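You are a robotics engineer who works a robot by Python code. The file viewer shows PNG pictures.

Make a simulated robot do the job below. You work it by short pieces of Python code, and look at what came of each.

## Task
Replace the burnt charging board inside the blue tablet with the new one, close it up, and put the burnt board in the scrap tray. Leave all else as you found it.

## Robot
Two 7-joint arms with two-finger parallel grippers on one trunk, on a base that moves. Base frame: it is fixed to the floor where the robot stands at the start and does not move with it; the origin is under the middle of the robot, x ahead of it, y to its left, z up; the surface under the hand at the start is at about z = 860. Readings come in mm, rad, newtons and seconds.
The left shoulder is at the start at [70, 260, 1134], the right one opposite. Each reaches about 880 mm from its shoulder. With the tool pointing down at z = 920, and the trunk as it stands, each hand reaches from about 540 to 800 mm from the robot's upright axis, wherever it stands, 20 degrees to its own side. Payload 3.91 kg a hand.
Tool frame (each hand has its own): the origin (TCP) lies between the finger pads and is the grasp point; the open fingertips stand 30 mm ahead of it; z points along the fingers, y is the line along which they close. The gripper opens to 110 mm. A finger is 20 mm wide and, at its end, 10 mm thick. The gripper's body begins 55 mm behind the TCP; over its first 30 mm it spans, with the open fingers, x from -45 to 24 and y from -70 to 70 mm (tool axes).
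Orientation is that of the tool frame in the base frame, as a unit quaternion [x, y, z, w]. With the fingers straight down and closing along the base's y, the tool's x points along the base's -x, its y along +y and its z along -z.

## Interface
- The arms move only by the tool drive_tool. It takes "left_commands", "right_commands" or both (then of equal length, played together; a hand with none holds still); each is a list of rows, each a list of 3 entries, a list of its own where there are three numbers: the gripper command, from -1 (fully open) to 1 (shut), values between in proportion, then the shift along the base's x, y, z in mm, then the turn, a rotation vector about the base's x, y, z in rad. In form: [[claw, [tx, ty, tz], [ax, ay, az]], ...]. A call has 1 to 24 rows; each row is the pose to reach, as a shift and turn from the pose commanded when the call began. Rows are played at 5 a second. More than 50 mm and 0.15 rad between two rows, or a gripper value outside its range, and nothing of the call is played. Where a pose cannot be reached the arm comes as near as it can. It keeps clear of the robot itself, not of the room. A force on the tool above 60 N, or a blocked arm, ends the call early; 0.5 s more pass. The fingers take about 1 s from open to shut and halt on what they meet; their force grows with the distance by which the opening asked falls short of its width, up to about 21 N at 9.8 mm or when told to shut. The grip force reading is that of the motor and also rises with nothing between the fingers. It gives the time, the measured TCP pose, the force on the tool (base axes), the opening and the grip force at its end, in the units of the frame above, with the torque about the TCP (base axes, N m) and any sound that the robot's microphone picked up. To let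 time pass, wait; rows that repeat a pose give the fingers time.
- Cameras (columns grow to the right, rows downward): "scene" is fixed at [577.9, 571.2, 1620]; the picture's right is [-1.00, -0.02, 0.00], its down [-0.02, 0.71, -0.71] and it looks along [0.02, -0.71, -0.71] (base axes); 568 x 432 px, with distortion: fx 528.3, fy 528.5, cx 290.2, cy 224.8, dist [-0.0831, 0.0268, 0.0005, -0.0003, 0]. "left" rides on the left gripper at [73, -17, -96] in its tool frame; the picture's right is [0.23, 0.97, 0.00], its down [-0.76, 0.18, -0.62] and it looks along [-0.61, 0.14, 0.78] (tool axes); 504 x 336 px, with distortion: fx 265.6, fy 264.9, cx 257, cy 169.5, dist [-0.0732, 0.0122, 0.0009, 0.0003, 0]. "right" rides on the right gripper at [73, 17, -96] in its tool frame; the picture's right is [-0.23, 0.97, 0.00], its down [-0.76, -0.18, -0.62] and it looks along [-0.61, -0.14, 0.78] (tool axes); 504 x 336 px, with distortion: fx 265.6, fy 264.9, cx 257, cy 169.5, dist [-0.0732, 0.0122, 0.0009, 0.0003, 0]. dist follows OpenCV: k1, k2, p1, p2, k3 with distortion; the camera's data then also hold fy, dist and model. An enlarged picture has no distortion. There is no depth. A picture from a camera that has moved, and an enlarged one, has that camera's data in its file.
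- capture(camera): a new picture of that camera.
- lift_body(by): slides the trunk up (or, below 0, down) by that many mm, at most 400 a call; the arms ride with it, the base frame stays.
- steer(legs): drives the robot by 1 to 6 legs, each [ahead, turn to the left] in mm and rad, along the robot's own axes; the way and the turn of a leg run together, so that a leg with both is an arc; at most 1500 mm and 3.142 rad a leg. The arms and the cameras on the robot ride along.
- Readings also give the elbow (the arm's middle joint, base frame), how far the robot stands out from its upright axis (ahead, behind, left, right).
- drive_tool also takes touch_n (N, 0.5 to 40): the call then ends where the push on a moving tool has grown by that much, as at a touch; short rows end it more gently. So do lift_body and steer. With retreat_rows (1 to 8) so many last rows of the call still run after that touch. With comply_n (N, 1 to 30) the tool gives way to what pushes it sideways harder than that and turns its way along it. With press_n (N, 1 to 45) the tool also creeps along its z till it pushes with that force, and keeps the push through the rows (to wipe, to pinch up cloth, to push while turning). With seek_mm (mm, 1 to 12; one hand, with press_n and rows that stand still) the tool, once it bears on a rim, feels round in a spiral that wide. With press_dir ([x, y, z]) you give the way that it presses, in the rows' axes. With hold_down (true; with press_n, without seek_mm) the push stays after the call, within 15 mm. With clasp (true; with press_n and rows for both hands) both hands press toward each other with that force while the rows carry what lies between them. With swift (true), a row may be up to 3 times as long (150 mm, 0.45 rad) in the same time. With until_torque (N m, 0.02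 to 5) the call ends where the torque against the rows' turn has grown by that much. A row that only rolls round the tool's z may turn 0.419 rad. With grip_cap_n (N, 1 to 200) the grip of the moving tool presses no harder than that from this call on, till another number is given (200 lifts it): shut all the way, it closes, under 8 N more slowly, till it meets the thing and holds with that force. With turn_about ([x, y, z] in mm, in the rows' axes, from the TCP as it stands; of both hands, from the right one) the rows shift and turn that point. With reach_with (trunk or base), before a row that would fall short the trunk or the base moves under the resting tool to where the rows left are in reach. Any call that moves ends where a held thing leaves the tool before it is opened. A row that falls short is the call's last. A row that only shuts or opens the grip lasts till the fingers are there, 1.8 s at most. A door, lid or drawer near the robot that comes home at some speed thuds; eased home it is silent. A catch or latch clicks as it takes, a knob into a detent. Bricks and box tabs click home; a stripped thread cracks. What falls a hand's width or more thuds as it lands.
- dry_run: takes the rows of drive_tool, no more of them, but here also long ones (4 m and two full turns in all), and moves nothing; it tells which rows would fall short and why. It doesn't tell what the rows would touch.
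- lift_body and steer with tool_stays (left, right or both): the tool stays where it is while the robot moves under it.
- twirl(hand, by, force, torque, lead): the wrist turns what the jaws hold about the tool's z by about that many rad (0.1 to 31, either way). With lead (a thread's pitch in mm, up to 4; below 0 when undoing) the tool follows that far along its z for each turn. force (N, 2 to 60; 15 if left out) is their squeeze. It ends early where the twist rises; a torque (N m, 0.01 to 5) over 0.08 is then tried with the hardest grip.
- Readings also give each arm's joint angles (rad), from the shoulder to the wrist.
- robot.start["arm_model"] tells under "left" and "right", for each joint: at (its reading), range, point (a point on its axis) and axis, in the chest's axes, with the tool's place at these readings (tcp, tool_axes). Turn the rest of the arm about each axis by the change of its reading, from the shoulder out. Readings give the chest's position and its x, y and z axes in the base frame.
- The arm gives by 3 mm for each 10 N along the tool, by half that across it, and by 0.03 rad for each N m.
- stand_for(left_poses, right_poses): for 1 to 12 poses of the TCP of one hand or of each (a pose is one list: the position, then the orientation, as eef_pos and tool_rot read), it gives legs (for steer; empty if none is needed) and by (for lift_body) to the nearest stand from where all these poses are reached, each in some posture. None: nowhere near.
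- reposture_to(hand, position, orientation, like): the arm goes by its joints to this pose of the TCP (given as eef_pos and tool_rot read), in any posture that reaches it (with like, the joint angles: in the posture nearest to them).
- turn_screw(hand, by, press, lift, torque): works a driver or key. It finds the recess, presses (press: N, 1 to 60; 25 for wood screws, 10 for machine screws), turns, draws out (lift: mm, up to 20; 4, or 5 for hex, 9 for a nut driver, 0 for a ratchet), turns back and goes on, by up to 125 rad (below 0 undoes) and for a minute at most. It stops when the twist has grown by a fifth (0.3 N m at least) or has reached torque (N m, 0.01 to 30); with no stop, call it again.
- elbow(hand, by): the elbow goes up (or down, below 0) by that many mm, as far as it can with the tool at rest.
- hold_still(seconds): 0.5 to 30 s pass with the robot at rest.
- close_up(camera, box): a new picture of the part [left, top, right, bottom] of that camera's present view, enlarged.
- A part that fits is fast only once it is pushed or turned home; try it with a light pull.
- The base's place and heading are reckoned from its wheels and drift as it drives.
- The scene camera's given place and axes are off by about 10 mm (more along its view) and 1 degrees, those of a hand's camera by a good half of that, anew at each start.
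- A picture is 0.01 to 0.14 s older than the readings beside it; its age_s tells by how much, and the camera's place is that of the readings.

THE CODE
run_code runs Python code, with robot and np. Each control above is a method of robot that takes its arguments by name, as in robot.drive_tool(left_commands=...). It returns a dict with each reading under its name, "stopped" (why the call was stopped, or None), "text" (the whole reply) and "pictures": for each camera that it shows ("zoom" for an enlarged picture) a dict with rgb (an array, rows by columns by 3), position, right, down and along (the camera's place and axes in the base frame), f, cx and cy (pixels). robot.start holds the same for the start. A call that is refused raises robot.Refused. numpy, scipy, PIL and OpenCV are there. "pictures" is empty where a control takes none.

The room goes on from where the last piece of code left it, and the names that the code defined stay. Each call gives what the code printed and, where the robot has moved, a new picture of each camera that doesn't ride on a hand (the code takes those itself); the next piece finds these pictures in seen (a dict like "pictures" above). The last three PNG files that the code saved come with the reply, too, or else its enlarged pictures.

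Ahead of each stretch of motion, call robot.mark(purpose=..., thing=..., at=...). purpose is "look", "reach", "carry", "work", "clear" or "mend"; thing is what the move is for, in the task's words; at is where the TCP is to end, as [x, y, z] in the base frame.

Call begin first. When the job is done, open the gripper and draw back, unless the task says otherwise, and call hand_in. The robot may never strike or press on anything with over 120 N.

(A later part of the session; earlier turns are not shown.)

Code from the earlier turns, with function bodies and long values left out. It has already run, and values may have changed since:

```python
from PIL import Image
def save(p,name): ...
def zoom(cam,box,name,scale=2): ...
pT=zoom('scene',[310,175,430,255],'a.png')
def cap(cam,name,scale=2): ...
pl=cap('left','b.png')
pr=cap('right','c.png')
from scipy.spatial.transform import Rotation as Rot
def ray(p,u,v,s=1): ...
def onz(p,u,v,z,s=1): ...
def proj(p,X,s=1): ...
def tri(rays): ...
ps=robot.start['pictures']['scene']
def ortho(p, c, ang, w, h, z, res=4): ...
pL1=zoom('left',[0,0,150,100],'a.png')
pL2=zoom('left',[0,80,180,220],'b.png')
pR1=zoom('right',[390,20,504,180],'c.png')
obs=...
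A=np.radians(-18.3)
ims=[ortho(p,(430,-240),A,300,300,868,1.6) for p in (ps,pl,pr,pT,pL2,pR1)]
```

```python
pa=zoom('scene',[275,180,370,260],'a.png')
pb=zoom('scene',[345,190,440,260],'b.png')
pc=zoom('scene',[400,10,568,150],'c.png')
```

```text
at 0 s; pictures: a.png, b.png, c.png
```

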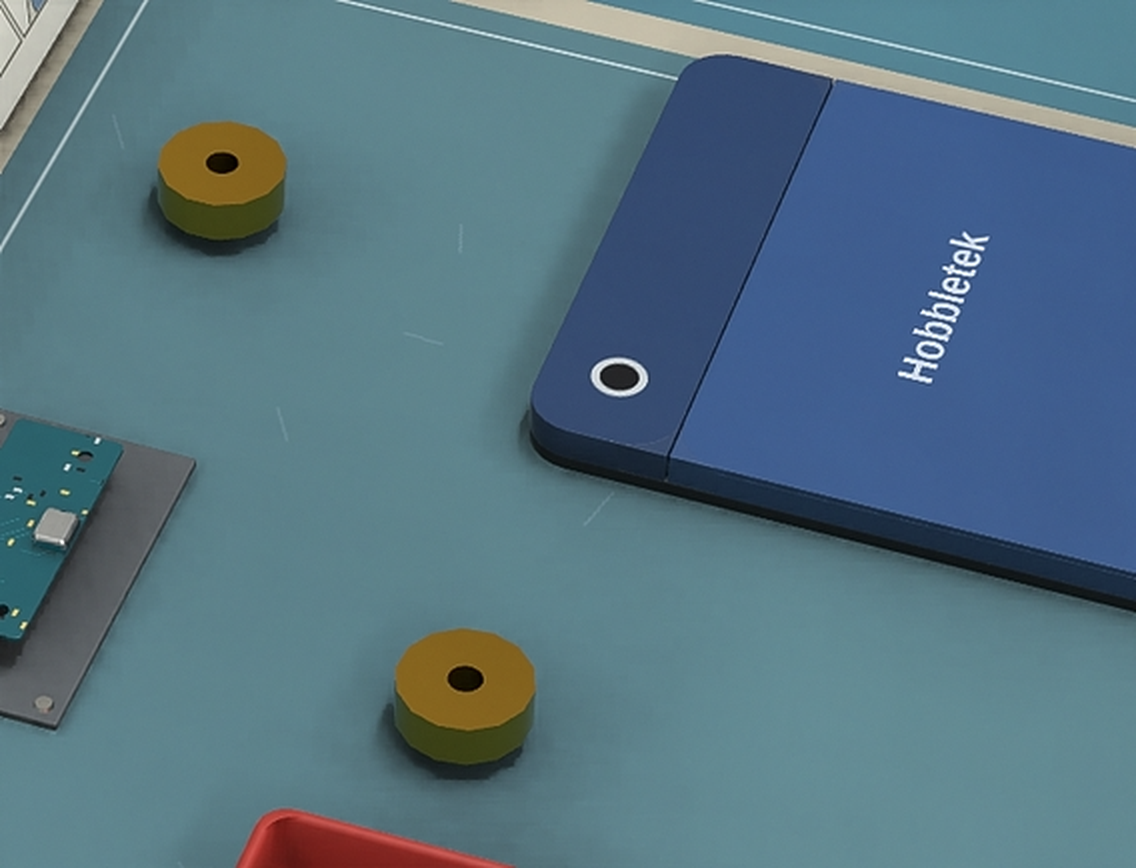

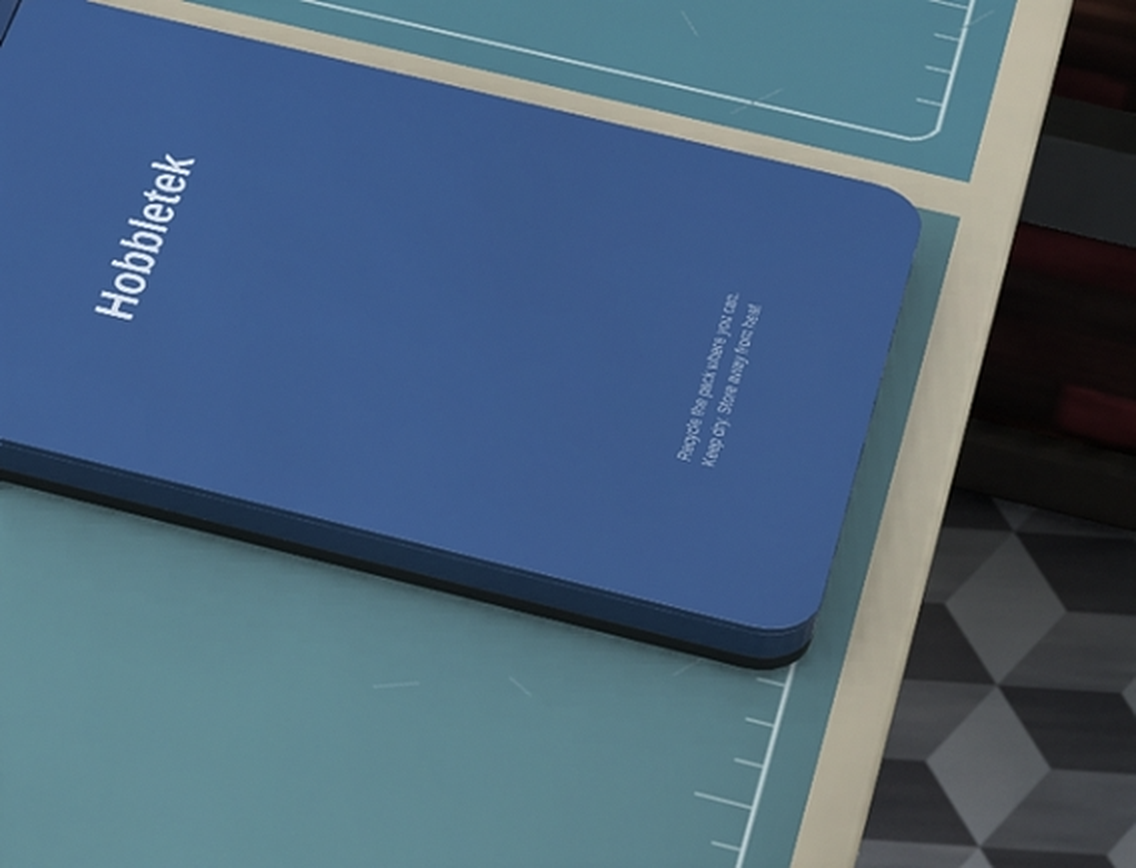

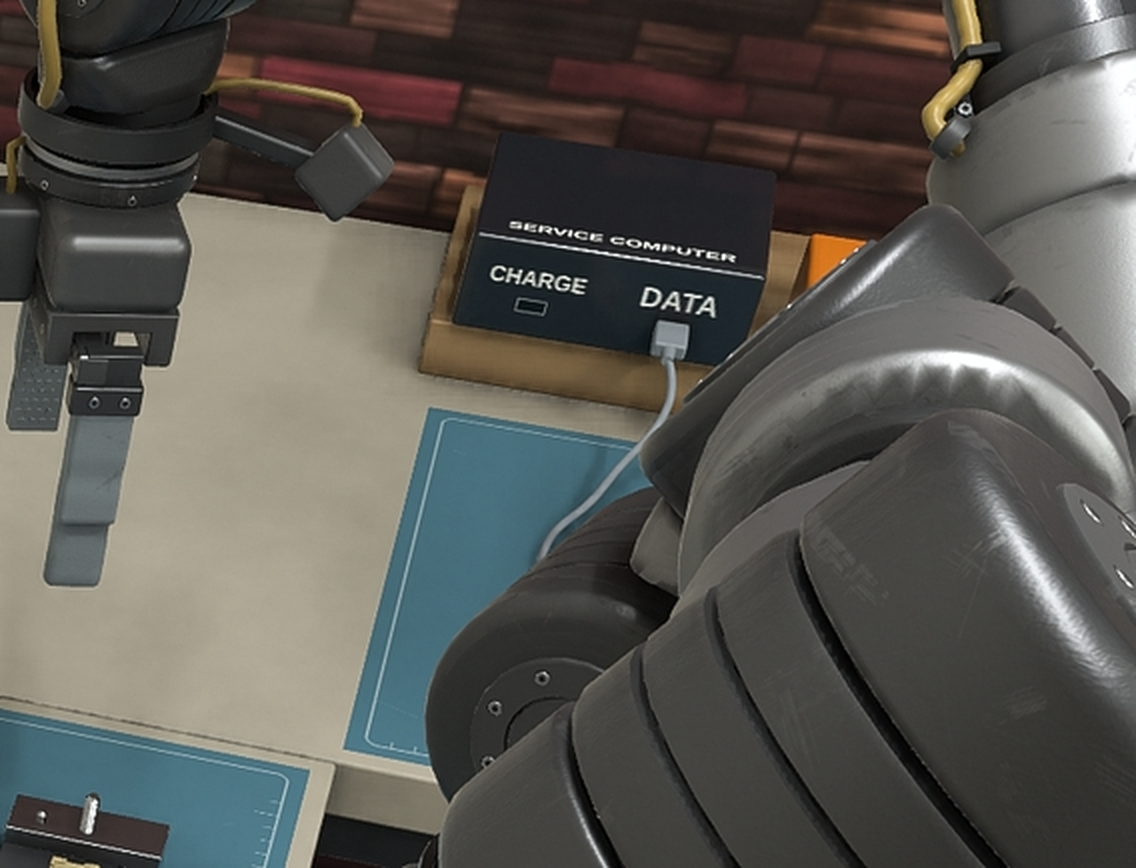

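```python
pd=zoom('scene',[440,195,535,267],'a.png')
pe=zoom('scene',[360,55,455,127],'b.png')
pf=zoom('scene',[330,300,425,372],'c.png')
st=robot.start
for h,p in (('left',pd),('right',pe)):
    R=Rot.from_quat(st[h+'_tool_rot']).as_matrix(); t=np.array(st[h+'_eef_pos'])
    for y in (-65,-55,55,65):
        print(h,y,proj(p,[t+R@[x,y,30] for x in (-10,10)],2).ravel())
```

```text
left -65 [ 76.58  62.45 213.86  64.23]
left -55 [ 89.57 108.82 227.95 110.63]
left 55 [247.44 672.31 399.18 674.53]
left 65 [263.31 728.95 416.39 731.22]
right -65 [384.18 106.26 482.63 107.58]
right -55 [389.8  130.52 488.81 131.85]
right 55 [456.06 416.73 561.65 418.22]
right 65 [462.53 444.64 568.75 446.15]
at 0 s; pictures: a.png, b.png, c.png
```

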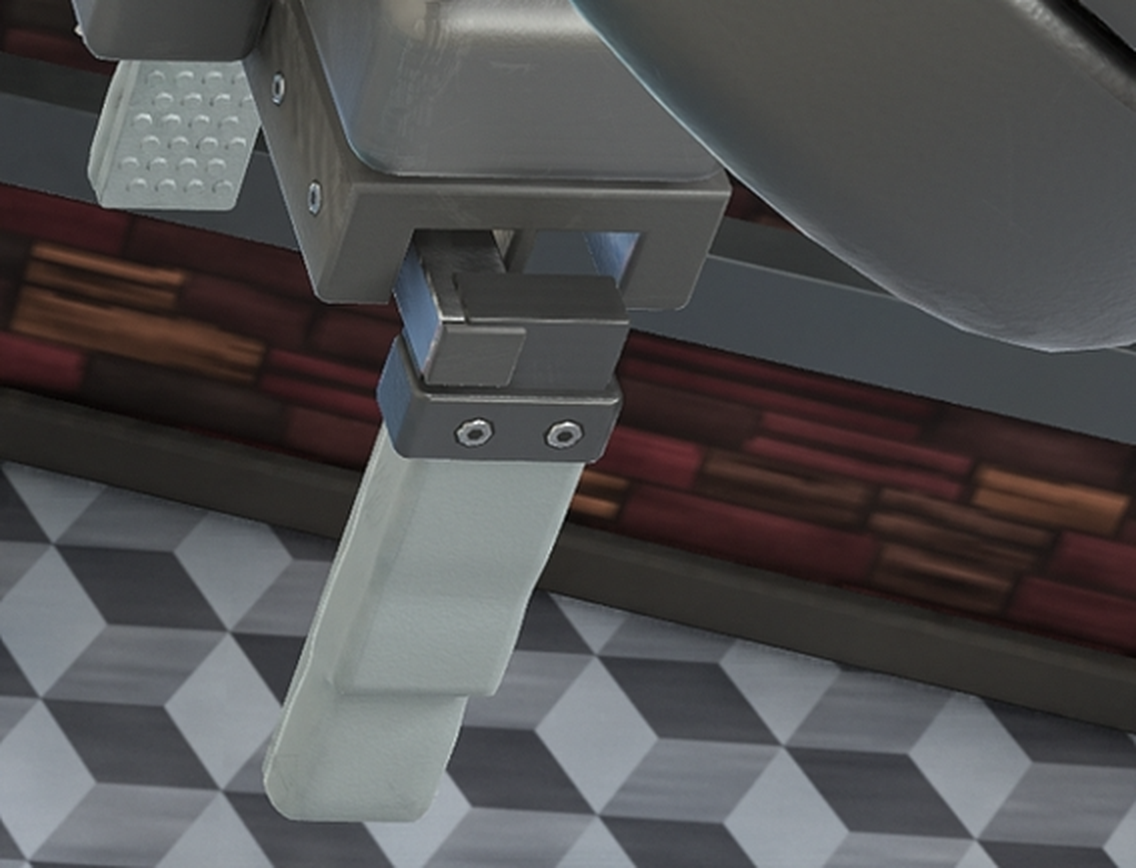

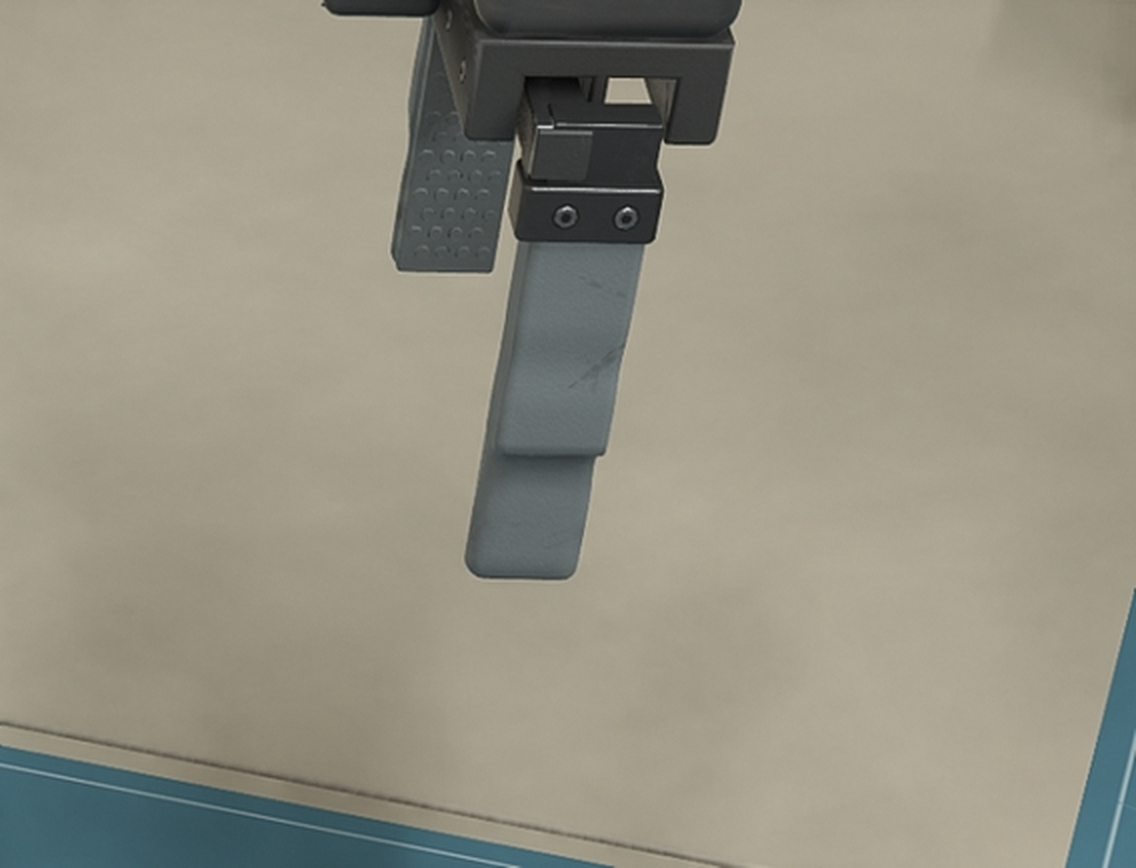

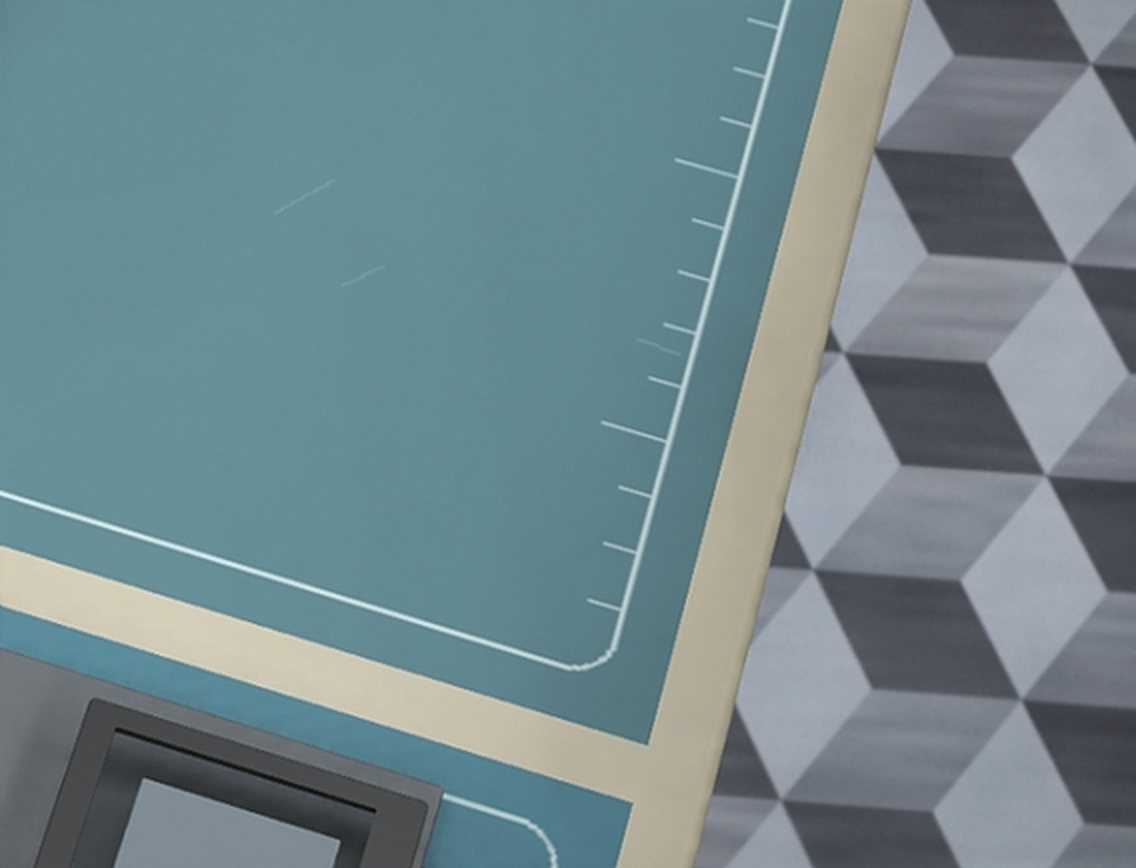

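```python
pL3=zoom('left',[240,100,380,200],'a.png')
pL4=zoom('left',[120,40,260,135],'b.png')
pg=zoom('scene',[335,120,440,195],'c.png')
```

```text
at 0 s; pictures: a.png, b.png, c.png
```

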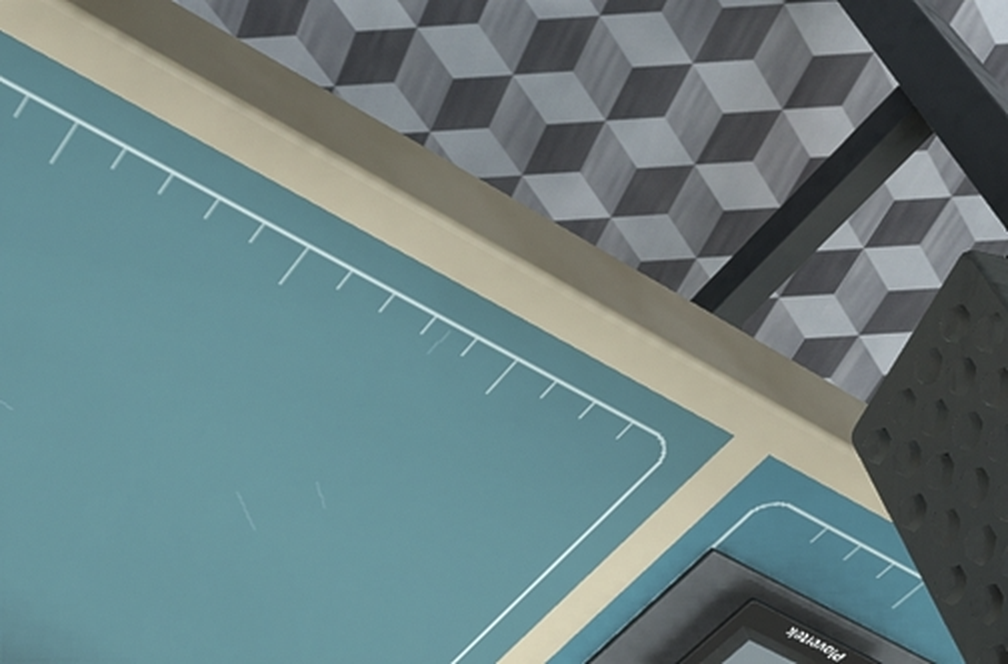

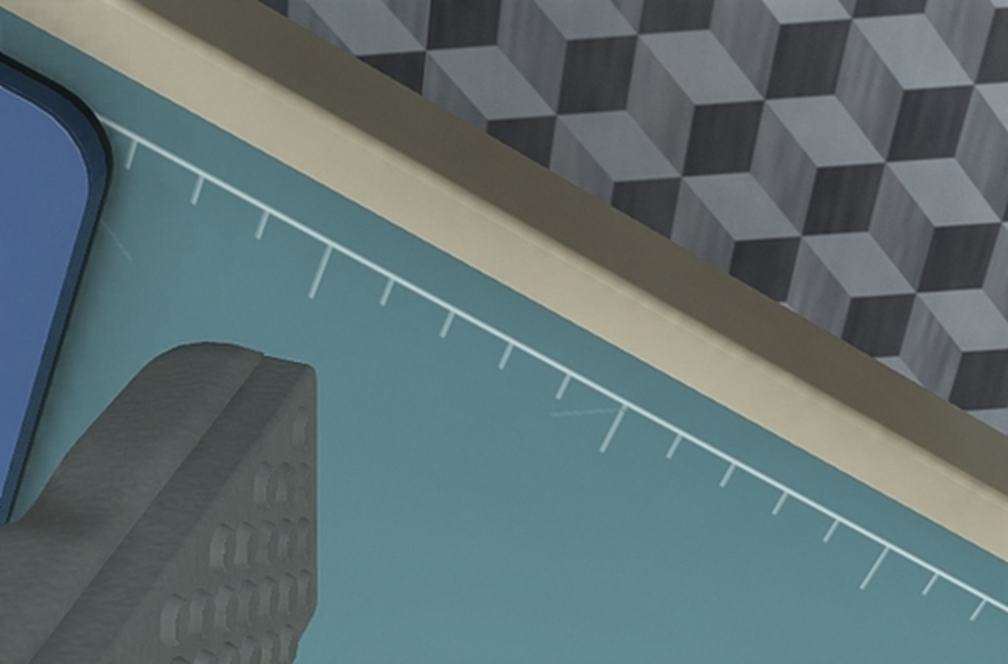

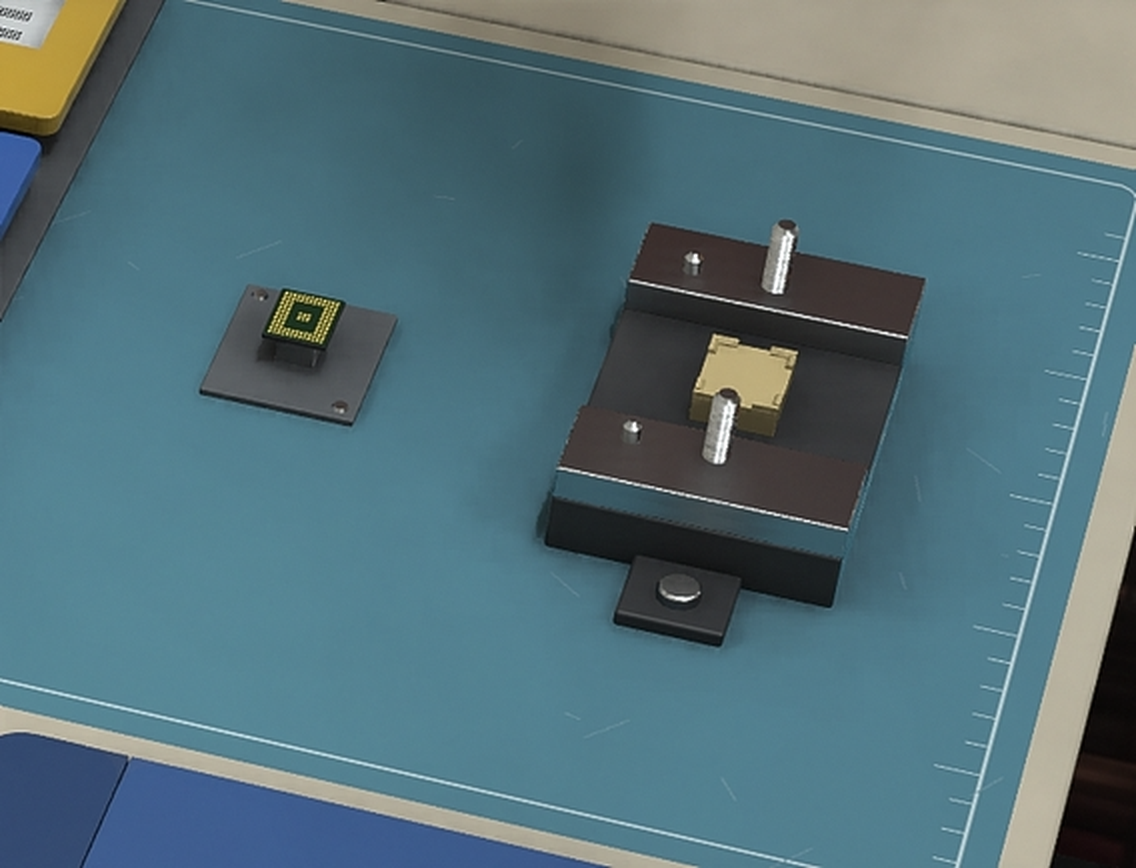

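```python
from scipy.optimize import least_squares
for p in (ps,pT,pa,pb,pc,pd,pe,pf,pg): p['cam']='scene'
for p in (pl,pL1,pL2,pL3,pL4): p['cam']='left'
for p in (pr,pR1): p['cam']='right'
CAL={c:np.zeros(6) for c in ('scene','left','right')}
def cor(p,cal=None):
    c=(cal or CAL)[p['cam']]
    M=np.stack([p['right'],p['down'],p['along']],1).astype(float)
    q=dict(p); q['position']=np.array(p['position'])+M@c[3:6]
    M2=M@Rot.from_rotvec(c[:3]).as_matrix()
    q['right'],q['down'],q['along']=M2.T
    return q
def toolpt(r,h,v): return np.array(r[h+'_eef_pos'])+Rot.from_quat(r[h+'_tool_rot']).as_matrix()@np.array(v,float)
OBS={
 'seamR':('zt',[(pT,349,175),(pL2,42,258),(pR1,646,468),(pa,834,80)]),
 'ktop':('zt',[(pT,457,310),(pL2,218,231),(pR1,849,373)]),
 'Hbot':('zt',[(pT,431,439),(pL2,410,280),(pR1,1001,358)]),
 'cam':('zt',[(pT,162,432),(pR1,924,534),(pa,619,376)]),
 'R':('zt',[(pT,877,550),(pL1,618,447)]),
 'heat':('zt',[(pT,932,426),(pL1,324,277)]),
 'yel':(None,[(pT,30,694),(pL2,753,574),(pa,465,678)]),
 'matFL':('zm',[(pf,648,745),(pL3,734,436)]),
 'mat2FR':('zm',[(pf,633,803),(pL3,769,455)]),
 'tick0':('zm',[(pf,667,441),(pL3,517,361)]),
 'tick1':('zm',[(pf,738,177),(pL3,308,247)]),
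 'tick5':('zm',[(pb,753,807),(pL4,330,244)]),
 'scr':('zm',[(pf,305,196),(pL3,246,511)]),
 'chip':(None,[(pg,304,317),(pR1,107,444)]),
 'stud1':(None,[(pg,727,394),(pR1,381,98)]),
 'stud2':(None,[(pg,786,225),(pR1,63,66)]),
 'scrw':(None,[(pg,679,586),(pR1,446,79)]),
 'rv1':(None,[(pg,340,405),(pR1,173,391)]),
 'rv2':(None,[(pg,260,294),(pR1,35,467)]),
 'scr2':('zm',[(pg,607,728),(pR1,598,118)]),
}
KNOWN=[(pd,169,210,toolpt(st,'left',[0,-55,30])),(pe,446,272,toolpt(st,'right',[0,-55,30])),
       (pL4,317,488,toolpt(st,'left',[0.4,-55,30])),(pL3,912,343,toolpt(st,'left',[0.4,55,30])),(pR1,251,413,toolpt(st,'right',[0.4,55,30])),(pr,303,311,toolpt(st,'right',[0.4,-55,30]))]
def BA(verbose=True,planes=('zm','zt')):
    names=list(OBS); cams=list(CAL)
    x0=np.concatenate([CAL[c] for c in cams]+[[861+10*i for i in range(len(planes))]]+[onz(cor(OBS[n][1][0][0]),*OBS[n][1][0][1:3],865,2) for n in names])
    k0=18+len(planes)
    def res(x,split=False):
        cal={c:x[6*i:6*i+6] for i,c in enumerate(cams)}; zz=dict(zip(planes,x[18:k0])); out=[]; cache={}; rep={}
        def C(p):
            if id(p) not in cache: cache[id(p)]=cor(p,cal)
            return cache[id(p)]
        def e(p,u,v,X,sig):
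            q=C(p); d=np.linalg.norm(X-q['position'])
            return (proj(q,X,2)[0]-[u,v])/(2*p['f'])*d/sig
        for i,n in enumerate(names):
            X=x[k0+3*i:k0+3*i+3]; pl_,ob=OBS[n]
            rr=[e(p,u,v,X,0.35) for p,u,v in ob]; out+=rr; rep[n]=(X,np.round([np.linalg.norm(a)*0.35 for a in rr],2))
            if pl_: out.append([(X[2]-zz[pl_])/0.15])
        for j,(p,u,v,X) in enumerate(KNOWN):
            a=e(p,u,v,X,0.8); out.append(a); rep['K%d'%j]=(X,a*0.8)
        for c in cams:
            s=1 if c=='scene' else .6
            out.append(cal[c][:3]/(0.0175*s)); out.append(cal[c][3:]/(10*s))
        if split: return cal,zz,rep
        return np.concatenate(out)
    s=least_squares(res,x0,loss='soft_l1',x_scale='jac')
    cal,zz,rep=res(s.x,True); CAL.update(cal)
    sd=np.sqrt(np.diag(np.linalg.inv(s.jac.T@s.jac)))
    if verbose:
        for i,c in enumerate(cams): print(c,np.degrees(cal[c][:3]),cal[c][3:],'sd',np.degrees(sd[6*i:6*i+3]),sd[6*i+3:6*i+6])
        print(zz,sd[18:k0])
        for n in rep: print(n,*rep[n])
    return zz,{n:rep[n][0] for n in rep}
zz,PTS=BA()
q=cor(pT); z=zz['zt']
P=[onz(q,u,v,z,2) for u,v in [(228,147),(1068,337),(968,692),(76,467),(349,175),(207,499)]]
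print(np.array(P)); print([np.linalg.norm(P[i]-P[(i+1)%4]) for i in range(4)],np.linalg.norm(P[4]-P[5]))
print(np.linalg.norm(PTS['tick0']-PTS['tick5']),np.linalg.norm(PTS['tick0']-PTS['tick1']))
ims=[ortho(cor(p),(425,-250),A,180,240,z,2.5) for p in (pT,pL2,pR1)]
Image.fromarray(np.hstack(ims)).save('a.png')
```

```text
scene [ 1.4   0.2  -0.43] [-6.36  9.58 -5.81] sd [0.2  0.15 0.19] [3.51 3.63 5.03]
left [-0.41  0.16  0.38] [-8.55 -0.97 12.3 ] sd [0.3  0.16 0.1 ] [0.98 1.02 0.92]
right [0.25 0.63 0.78] [ 6.74 -1.05 -1.48] sd [0.31 0.28 0.17] [0.98 1.1  0.98]
{'zm': np.float64(858.9460060623757), 'zt': np.float64(869.2293799821558)} [0.99 1.11]
seamR [ 474.05 -324.78  869.18] [0.09 0.07 0.29 0.05]
ktop [ 453.65 -276.01  870.27] [1.52 1.11 0.42]
Hbot [ 460.43 -233.53  868.94] [0.32 0.39 0.42]
cam [ 520.63 -233.41  869.28] [0.04 0.14 0.17]
R [ 365.76 -200.65  869.21] [0.18 0.16]
heat [ 348.41 -240.96  869.23] [0.13 0.07]
yel [ 550.91 -147.26  872.95] [0.09 0.03 0.12]
matFL [434.58 110.9  858.93] [0.1  0.09]
mat2FR [437.6  120.07 858.93] [0.08 0.07]
tick0 [426.6   60.9  858.96] [0.06 0.08]
tick1 [410.75  13.48 858.93] [0.08 0.09]
tick5 [ 363.21 -128.72  858.94] [0.11 0.11]
scr [476.04  18.96 858.94] [0.01 0.01]
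chip [ 426.14 -481.88  870.54] [0.03 0.03]
stud1 [ 342.47 -418.01  897.54] [0.05 0.04]
stud2 [ 320.85 -482.7   897.59] [0.04 0.03]
scrw [ 351.15 -391.21  865.73] [0.21 0.14]
rv1 [ 418.66 -460.37  861.75] [0.05 0.05]
rv2 [ 433.81 -503.4   861.67] [0.09 0.09]
scr2 [ 370.88 -350.38  858.97] [0.25 0.18]
K0 [ 316.14  -85.5  1018.5 ] [-0.32  0.01]
K1 [ 348.25 -584.06 1005.51] [ 0.27 -0.91]
K2 [ 315.74  -85.5  1018.5 ] [ 1.56 -0.07]
K3 [ 315.74   24.5  1018.5 ] [-0.52 -0.37]
K4 [ 348.07 -474.06 1005.29] [-0.05 -0.14]
K5 [ 347.85 -584.06 1005.51] [0.2  0.24]
[[ 502.3  -334.14  869.23]
 [ 313.11 -272.36  869.23]
 [ 352.27 -157.84  869.23]
 [ 539.94 -221.46  869.23]
 [ 474.1  -324.69  869.23]
 [ 511.29 -212.09  869.23]]
[np.float64(199.02431932617648), np.float64(121.02343814526175), np.float64(198.15940407856505), np.float64(118.79515158721921)] 118.58487199392609
199.93397022578114 49.99919259487676
at 0 s; pictures: a.png
```

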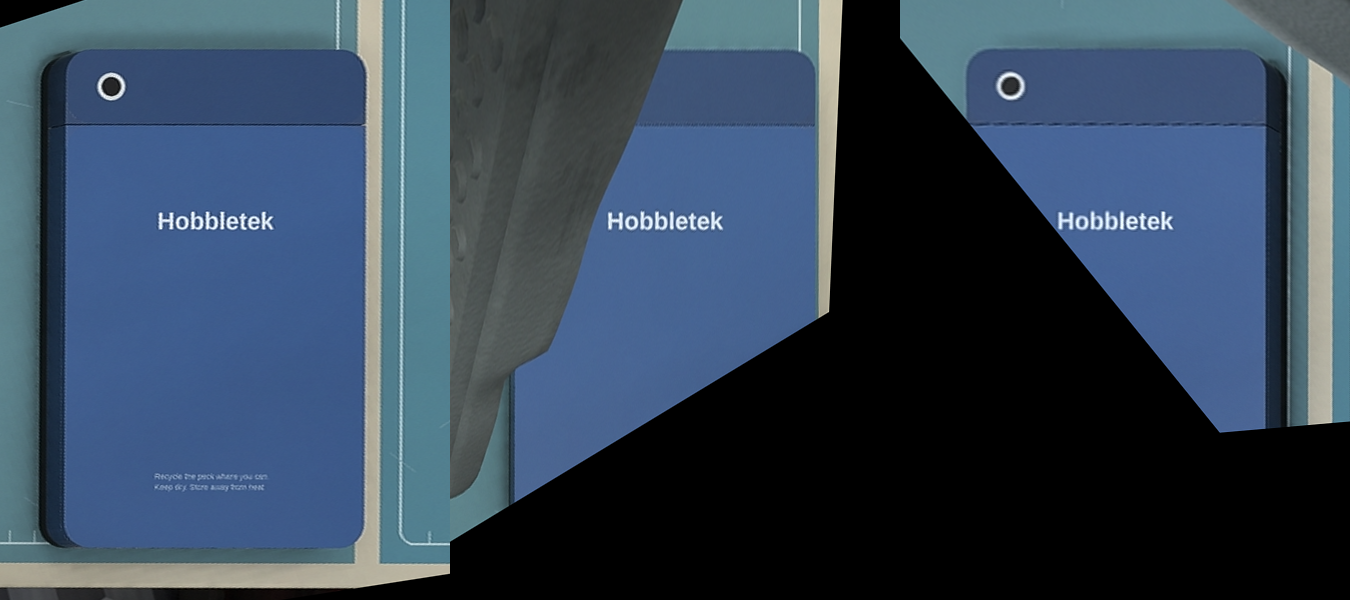

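```python
from PIL import ImageDraw
A=np.radians(-18.49)
U=np.array([np.cos(A),np.sin(A),0]); V=np.array([-np.sin(A),np.cos(A),0]); Z=np.array([0,0,1.])
O=np.array([426.9,-246.4,0])
def B(u,v,z): return O+u*U+v*V+z*Z
def toB(X): d=np.array(X)-O; return np.array([d@U,d@V,d[2]])
def orthoB(p,u,v,w,h,z,res,grid=10,name=None):
    im=Image.fromarray(ortho(cor(p),B(u,v,0),A,w,h,z,res)); d=ImageDraw.Draw(im,'RGBA')
    W,H=im.size
    if grid:
        for gv in np.arange(np.ceil((v-w/2)/grid)*grid,v+w/2,grid):
            x=W/2-(gv-v)*res; d.line([x,0,x,H],fill=(255,255,0,60)); d.text((x+2,2),'%g'%gv,fill=(255,255,0,255))
        for gu in np.arange(np.ceil((u-h/2)/grid)*grid,u+h/2,grid):
            y=H/2-(gu-u)*res; d.line([0,y,W,y],fill=(255,255,0,60)); d.text((2,y+2),'%g'%gu,fill=(255,255,0,255))
    if name: im.save(name)
    return im
_zoom=zoom
def zoom(cam,box,name=None,scale=2):
    r=robot.close_up(camera=cam,box=[int(b) for b in box]); p=r['pictures']['zoom']; p['cam']=cam
    if name:
        im=Image.fromarray(p['rgb']); im.resize((im.width*scale,im.height*scale),Image.LANCZOS).save(name)
    return p
def cap(cam,name=None,scale=2):
    p=robot.capture(camera=cam)['pictures'][cam]; p['cam']=cam
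    if name:
        im=Image.fromarray(p['rgb']); im.resize((im.width*scale,im.height*scale),Image.LANCZOS).save(name)
    return p
pM=zoom('scene',[195,165,445,365])
orthoB(pM,40,120,440,360,859,2.5,20,'a.png')
orthoB(pT,0,0,150,220,869.2,4.5,10,'b.png')
zoom('right',[420,90,480,160],'c.png')
def ori(xang,tilt=0,tiltdir=None):
    # tool pointing down, tool x at bench angle xang (deg, 0=+U, 90=+V); top leaning by tilt deg toward tiltdir
    a=np.radians(xang); x=np.cos(a)*U+np.sin(a)*V; z=-Z; y=np.cross(z,x)
    R=Rot.from_matrix(np.stack([x,y,z],1))
    if tilt: R=Rot.from_rotvec(np.cross(Z,tiltdir)*np.radians(tilt))*R
    return R
def pose(X,R): return list(map(float,X))+list(map(float,R.as_quat()))
for xl,xr,t in [(90,-90,5),(180,180,15),(-90,90,15),(-90,-90,12)]:
    RL=ori(xl,t,V); RR=ori(xr,t,-V)
    print(xl,xr,robot.stand_for(left_poses=[pose(B(-15,72,893),RL),pose(B(-55,232,890),RL)],right_poses=[pose(B(-15,-72,893),RR),pose(B(-55,88,890),RR)])['text'])
```

```text
90 -90 legs: []
by: 0.0
180 180 legs: []
by: -100.0
-90 90 legs: []
by: 0.0
-90 -90 legs: []
by: 0.0
at 0 s; pictures: scene, a.png, b.png, c.png
```

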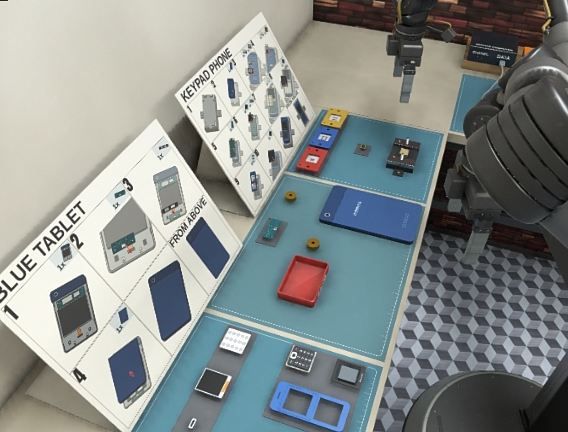

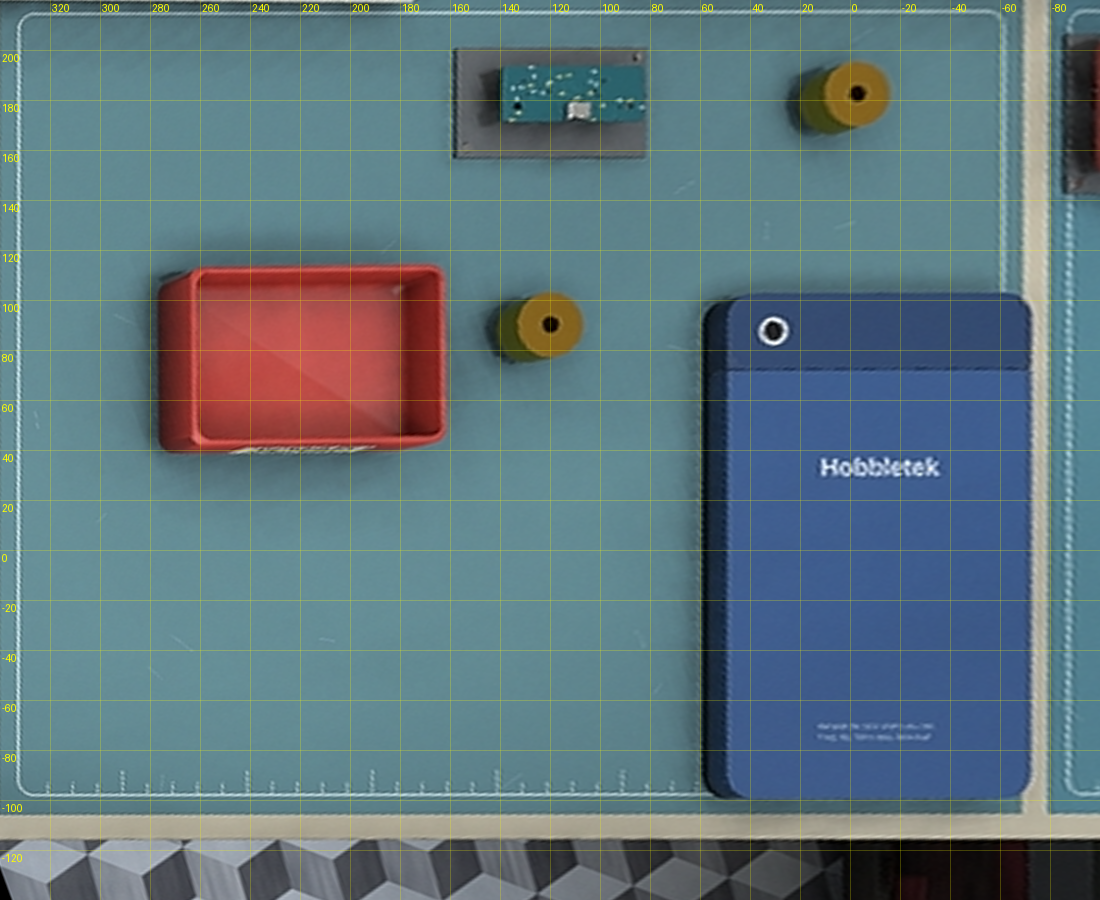

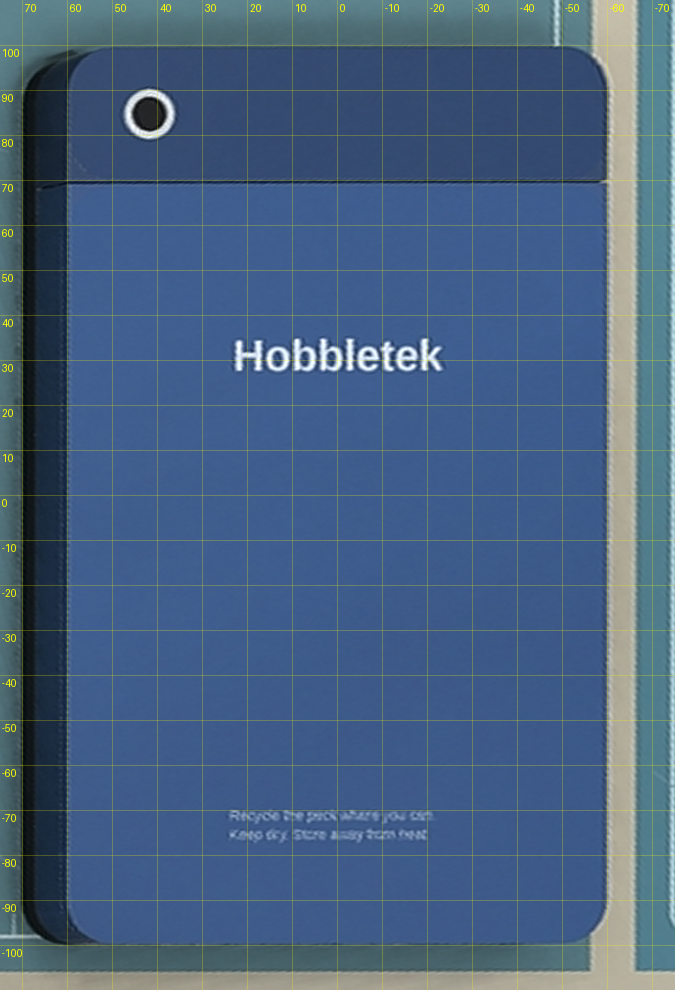

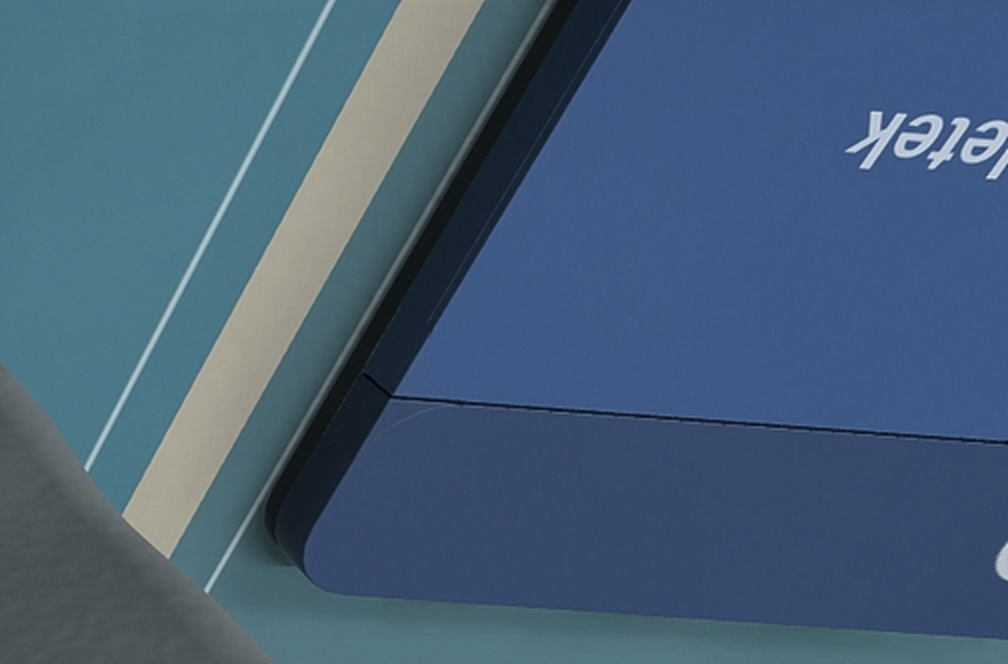

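```python
AM=robot.start['arm_model']
def fk(h,q,allpts=False):
    m=AM[h]; R=np.eye(3); t=np.zeros(3); pts=[]
    for i in range(7):
        a=np.array(m['axis'][i]); a=a/np.linalg.norm(a); p=np.array(m['point'][i])
        pts.append(R@p+t)
        Ri=Rot.from_rotvec(a*(q[i]-m['at'][i])).as_matrix()
        t=t+R@(p-Ri@p); R=R@Ri
    X=R@np.array(m['tcp'])+t; T=R@np.array(m['tool_axes']).T
    return (X,T,pts) if allpts else (X,T)
def ik(h,X,R,q0,chest=1133.4):
    m=AM[h]; lo,hi=np.array(m['range']).T; Xc=np.array(X)-[0,0,chest]
    def f(q):
        x,T=fk(h,q); return np.concatenate([(x-Xc),300*(Rot.from_matrix(T)*R.inv()).as_rotvec(),1.0*(q-q0),0.6*((q-(lo+hi)/2)/((hi-lo)/2))**3])
    s=least_squares(f,np.clip(q0,lo+.02,hi-.02),bounds=(lo+.01,hi-.01)); return s.x,np.linalg.norm(s.fun[:6])
S=dict(robot.start)
def cur(h,r=None):
    r=r or S; return np.array(r[h+'_eef_pos'],float),Rot.from_quat(r[h+'_tool_rot'])
def simpath(h,X1,R1,n=12,q=None,X0=None,R0=None):
    if X0 is None: X0,R0=cur(h)
    q=np.array(S[h+'_joint angles']) if q is None else q; rv=(R1*R0.inv()).as_rotvec(); w=0
    for k in range(1,n+1):
        q,e=ik(h,X0+(X1-X0)*k/n,Rot.from_rotvec(rv*k/n)*R0,q); w=max(w,e)
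    return q,round(w,1),fk(h,q,True)[2][3]+[0,0,1133]
def lin(h,X1,R1,n,g=0):
    X0,R0=cur(h); rv=(R1*R0.inv()).as_rotvec()
    return [[g,((X1-X0)*k/n).tolist(),(rv*k/n).tolist()] for k in range(1,n+1)]
for xl,xr,t,dv in [(90,-90,5,72),(180,180,15,78),(180,180,25,82),(-90,-90,12,76)]:
    RL=ori(xl,t,V); RR=ori(xr,t,-V)
    print('==',xl,xr,t); print(simpath('left',B(-15,dv,893),RL)); print(simpath('right',B(-15,-dv,893),RR))
    print(robot.dry_run(left_commands=lin('left',B(-15,dv,893),RL,14),right_commands=lin('right',B(-15,-dv,893),RR,14))['text'])
```

```text
== 90 -90 5
(array([ 1.93, -0.39, -1.77,  2.5 , -1.46, -0.54, -2.99]), np.float64(310.1), array([ 389.01,   87.99, 1245.27]))
(array([-0.87,  2.4 ,  0.58,  2.36, -0.82,  0.04,  1.71]), np.float64(0.0), array([ 307.94, -503.57, 1300.67]))
left hand would fall short: row 5, 6, 7, 8, 9, 10, 11, 12, 13, 14 (row 5: the arm would meet the robot's body; short by 11.0 mm and 0.087 rad; another posture of the arm reaches the last pose; with reach_with the robot looks for a place from which the rows are in reach)
== 180 180 15
(array([ 2.03, -0.36, -2.19,  1.49, -0.51,  0.46, -2.99]), np.float64(0.0), array([ 387.07,  103.04, 1270.11]))
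(array([-0.68,  2.56, -0.05,  2.36, -0.11,  0.02,  2.99]), np.float64(20.1), array([ 291.81, -470.42, 1357.94]))
right hand would fall short: row 13, 14 (row 13: joint 2, 7 at its end (1 is at the shoulder); short by 11.0 mm and 0.017 rad; the last pose is in reach with the trunk moved by 100.0 mm; with reach_with the robot looks for a place from which the rows are in reach)
== 180 180 25
(array([ 2.  , -0.26, -2.23,  1.57, -0.32,  0.39, -2.99]), np.float64(0.0), array([ 404.83,  139.24, 1264.54]))
(array([-0.73,  2.11,  0.35,  2.35, -0.54,  0.06,  2.97]), np.float64(0.0), array([ 228.33, -578.16, 1266.26]))
every row is in reach
== -90 -90 12
(array([ 1.84, -0.32, -1.88,  1.39, -1.  ,  0.35, -1.66]), np.float64(0.0), array([ 409.47,  112.25, 1216.11]))
(array([-0.82,  2.3 ,  0.5 ,  2.37, -0.71,  0.03,  1.6 ]), np.float64(0.0), array([ 280.47, -532.18, 1293.23]))
every row is in reach
at 0 s; pictures: scene
```

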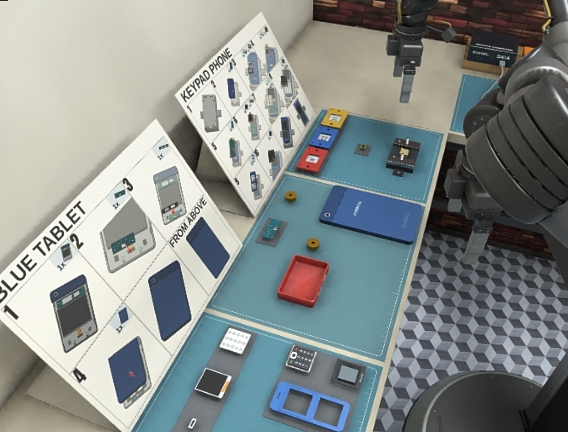

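```python
from scipy.interpolate import PchipInterpolator
G={'left':-1.0,'right':-1.0}
def gw(w): return float(np.clip(1-w/55,-1,1))
def ease(n,a=0.25):
    t=np.linspace(0,1,1001); v=np.minimum(1,np.minimum(t,1-t)/a); s=np.cumsum(v); s/=s[-1]
    return np.interp(np.arange(1,n+1)/n,t,s)
def rows(h,pts,R1=None,n=None,g=None,rv=None,rspan=(0,1),gspan=(0,0.8),speed=28):
    X0,R0=cur(h); P=np.vstack([X0]+[np.array(p,float) for p in pts])
    d=np.concatenate([[0],np.cumsum(np.linalg.norm(np.diff(P,axis=0),axis=1)+1e-6)]); L=d[-1]
    k=np.concatenate([[0],np.cumsum((np.diff(d))**0.7)]); f=PchipInterpolator(k/k[-1],P)
    if rv is None: rv=(R1*R0.inv()).as_rotvec() if R1 is not None else np.zeros(3)
    if n is None: n=int(np.clip(np.ceil(max(L/speed+1,np.linalg.norm(rv)/(rspan[1]-rspan[0])/0.105)),2,24))
    g0=G[h]; g=g0 if g is None else g; out=[]
    for s in ease(n):
        a=np.clip((s-rspan[0])/(rspan[1]-rspan[0]),0,1); b=np.clip((s-gspan[0])/(gspan[1]-gspan[0]),0,1)
        out.append([float(g0+(g-g0)*b),(f(s)-X0).tolist(),(np.array(rv)*a).tolist()])
    return out
def show(r):
    print('t',r['t'],'stopped:',r['stopped'])
    for h in ('left','right'):
        X,R=cur(h,r); M=R.as_matrix(); F=np.array(r[h+'_ft_force']); T=np.array(r[h+'_ft_torque'])
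        print(h,'tcp',toB(X),'tip',toB(X+30*M[:,2]),'xang %.2f'%np.degrees(np.arctan2(M[:,0]@V,M[:,0]@U)),'lean',np.degrees([-M[:,2]@U,-M[:,2]@V]),'F',np.array([F@U,F@V,F[2]]),'T',np.array([T@U,T@V,T[2]]),'w',r[h+'_width'],'gf',r[h+'_grasp_force'])
    std=('t:','left_eef','left_tool','left_ft_force:','left_ft_torque:','left_width','left_grasp','left_joint','left_elbow','right_eef','right_tool','right_ft_force:','right_ft_torque:','right_width','right_grasp','right_joint','right_elbow','trunk','robot x','stands','chest')
    for l in r['text'].split('\n'):
        if not l.startswith(std): print('  >>',l)
def go(L=None,R=None,quiet=False,**kw):
    global S
    a={}
    if L is not None: a['left_commands']=L
    if R is not None: a['right_commands']=R
    r=robot.drive_tool(**a,**kw); S={**S,**r}
    if L is not None: G['left']=L[-1][0]
    if R is not None: G['right']=R[-1][0]
    if not quiet: show(S)
    return r
def dry(L=None,R=None):
    a={}
    if L is not None: a['left_commands']=L
    if R is not None: a['right_commands']=R
    print(robot.dry_run(**a)['text'])
TILT=4
RLc=ori(90,TILT,V); RRc=ori(-90,TILT,-V)
rv=(RLc*cur('left')[1].inv()).as_rotvec(); a=np.linalg.norm(rv); rvL=rv/a*(a-2*np.pi); print(rvL)
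L=rows('left',[B(-15,82,945)],rv=rvL,n=22,g=gw(80)); R=rows('right',[B(-15,-82,945)],RRc,n=22,g=gw(80))
XL,XR=cur('left')[0],cur('right')[0]
dry(L+[[0,(B(-15,72,893)-XL).tolist(),L[-1][2]],[0,(B(-55,232,890)-XL).tolist(),L[-1][2]]],R+[[0,(B(-15,-72,893)-XR).tolist(),R[-1][2]],[0,(B(-55,88,890)-XR).tolist(),R[-1][2]]])
print(np.max(np.linalg.norm(np.diff([r[2] for r in L],axis=0),axis=1)))
print(simpath('right',B(-55,88,890),RRc))
```

```text
[0.16 0.11 4.38]
right hand would fall short: row 24 (row 24: joint 1, 2 at its end (1 is at the shoulder); short by 67.0 mm and 0.0 rad; another posture of the arm reaches the last pose; with reach_with the robot looks for a place from which the rows are in reach)
0.26598482028969306
(array([-1.14,  2.56,  1.1 ,  2.34, -1.  ,  0.06,  2.03]), np.float64(52.1), array([ 376.37, -446.01, 1257.81]))
at 0 s; pictures: scene
```

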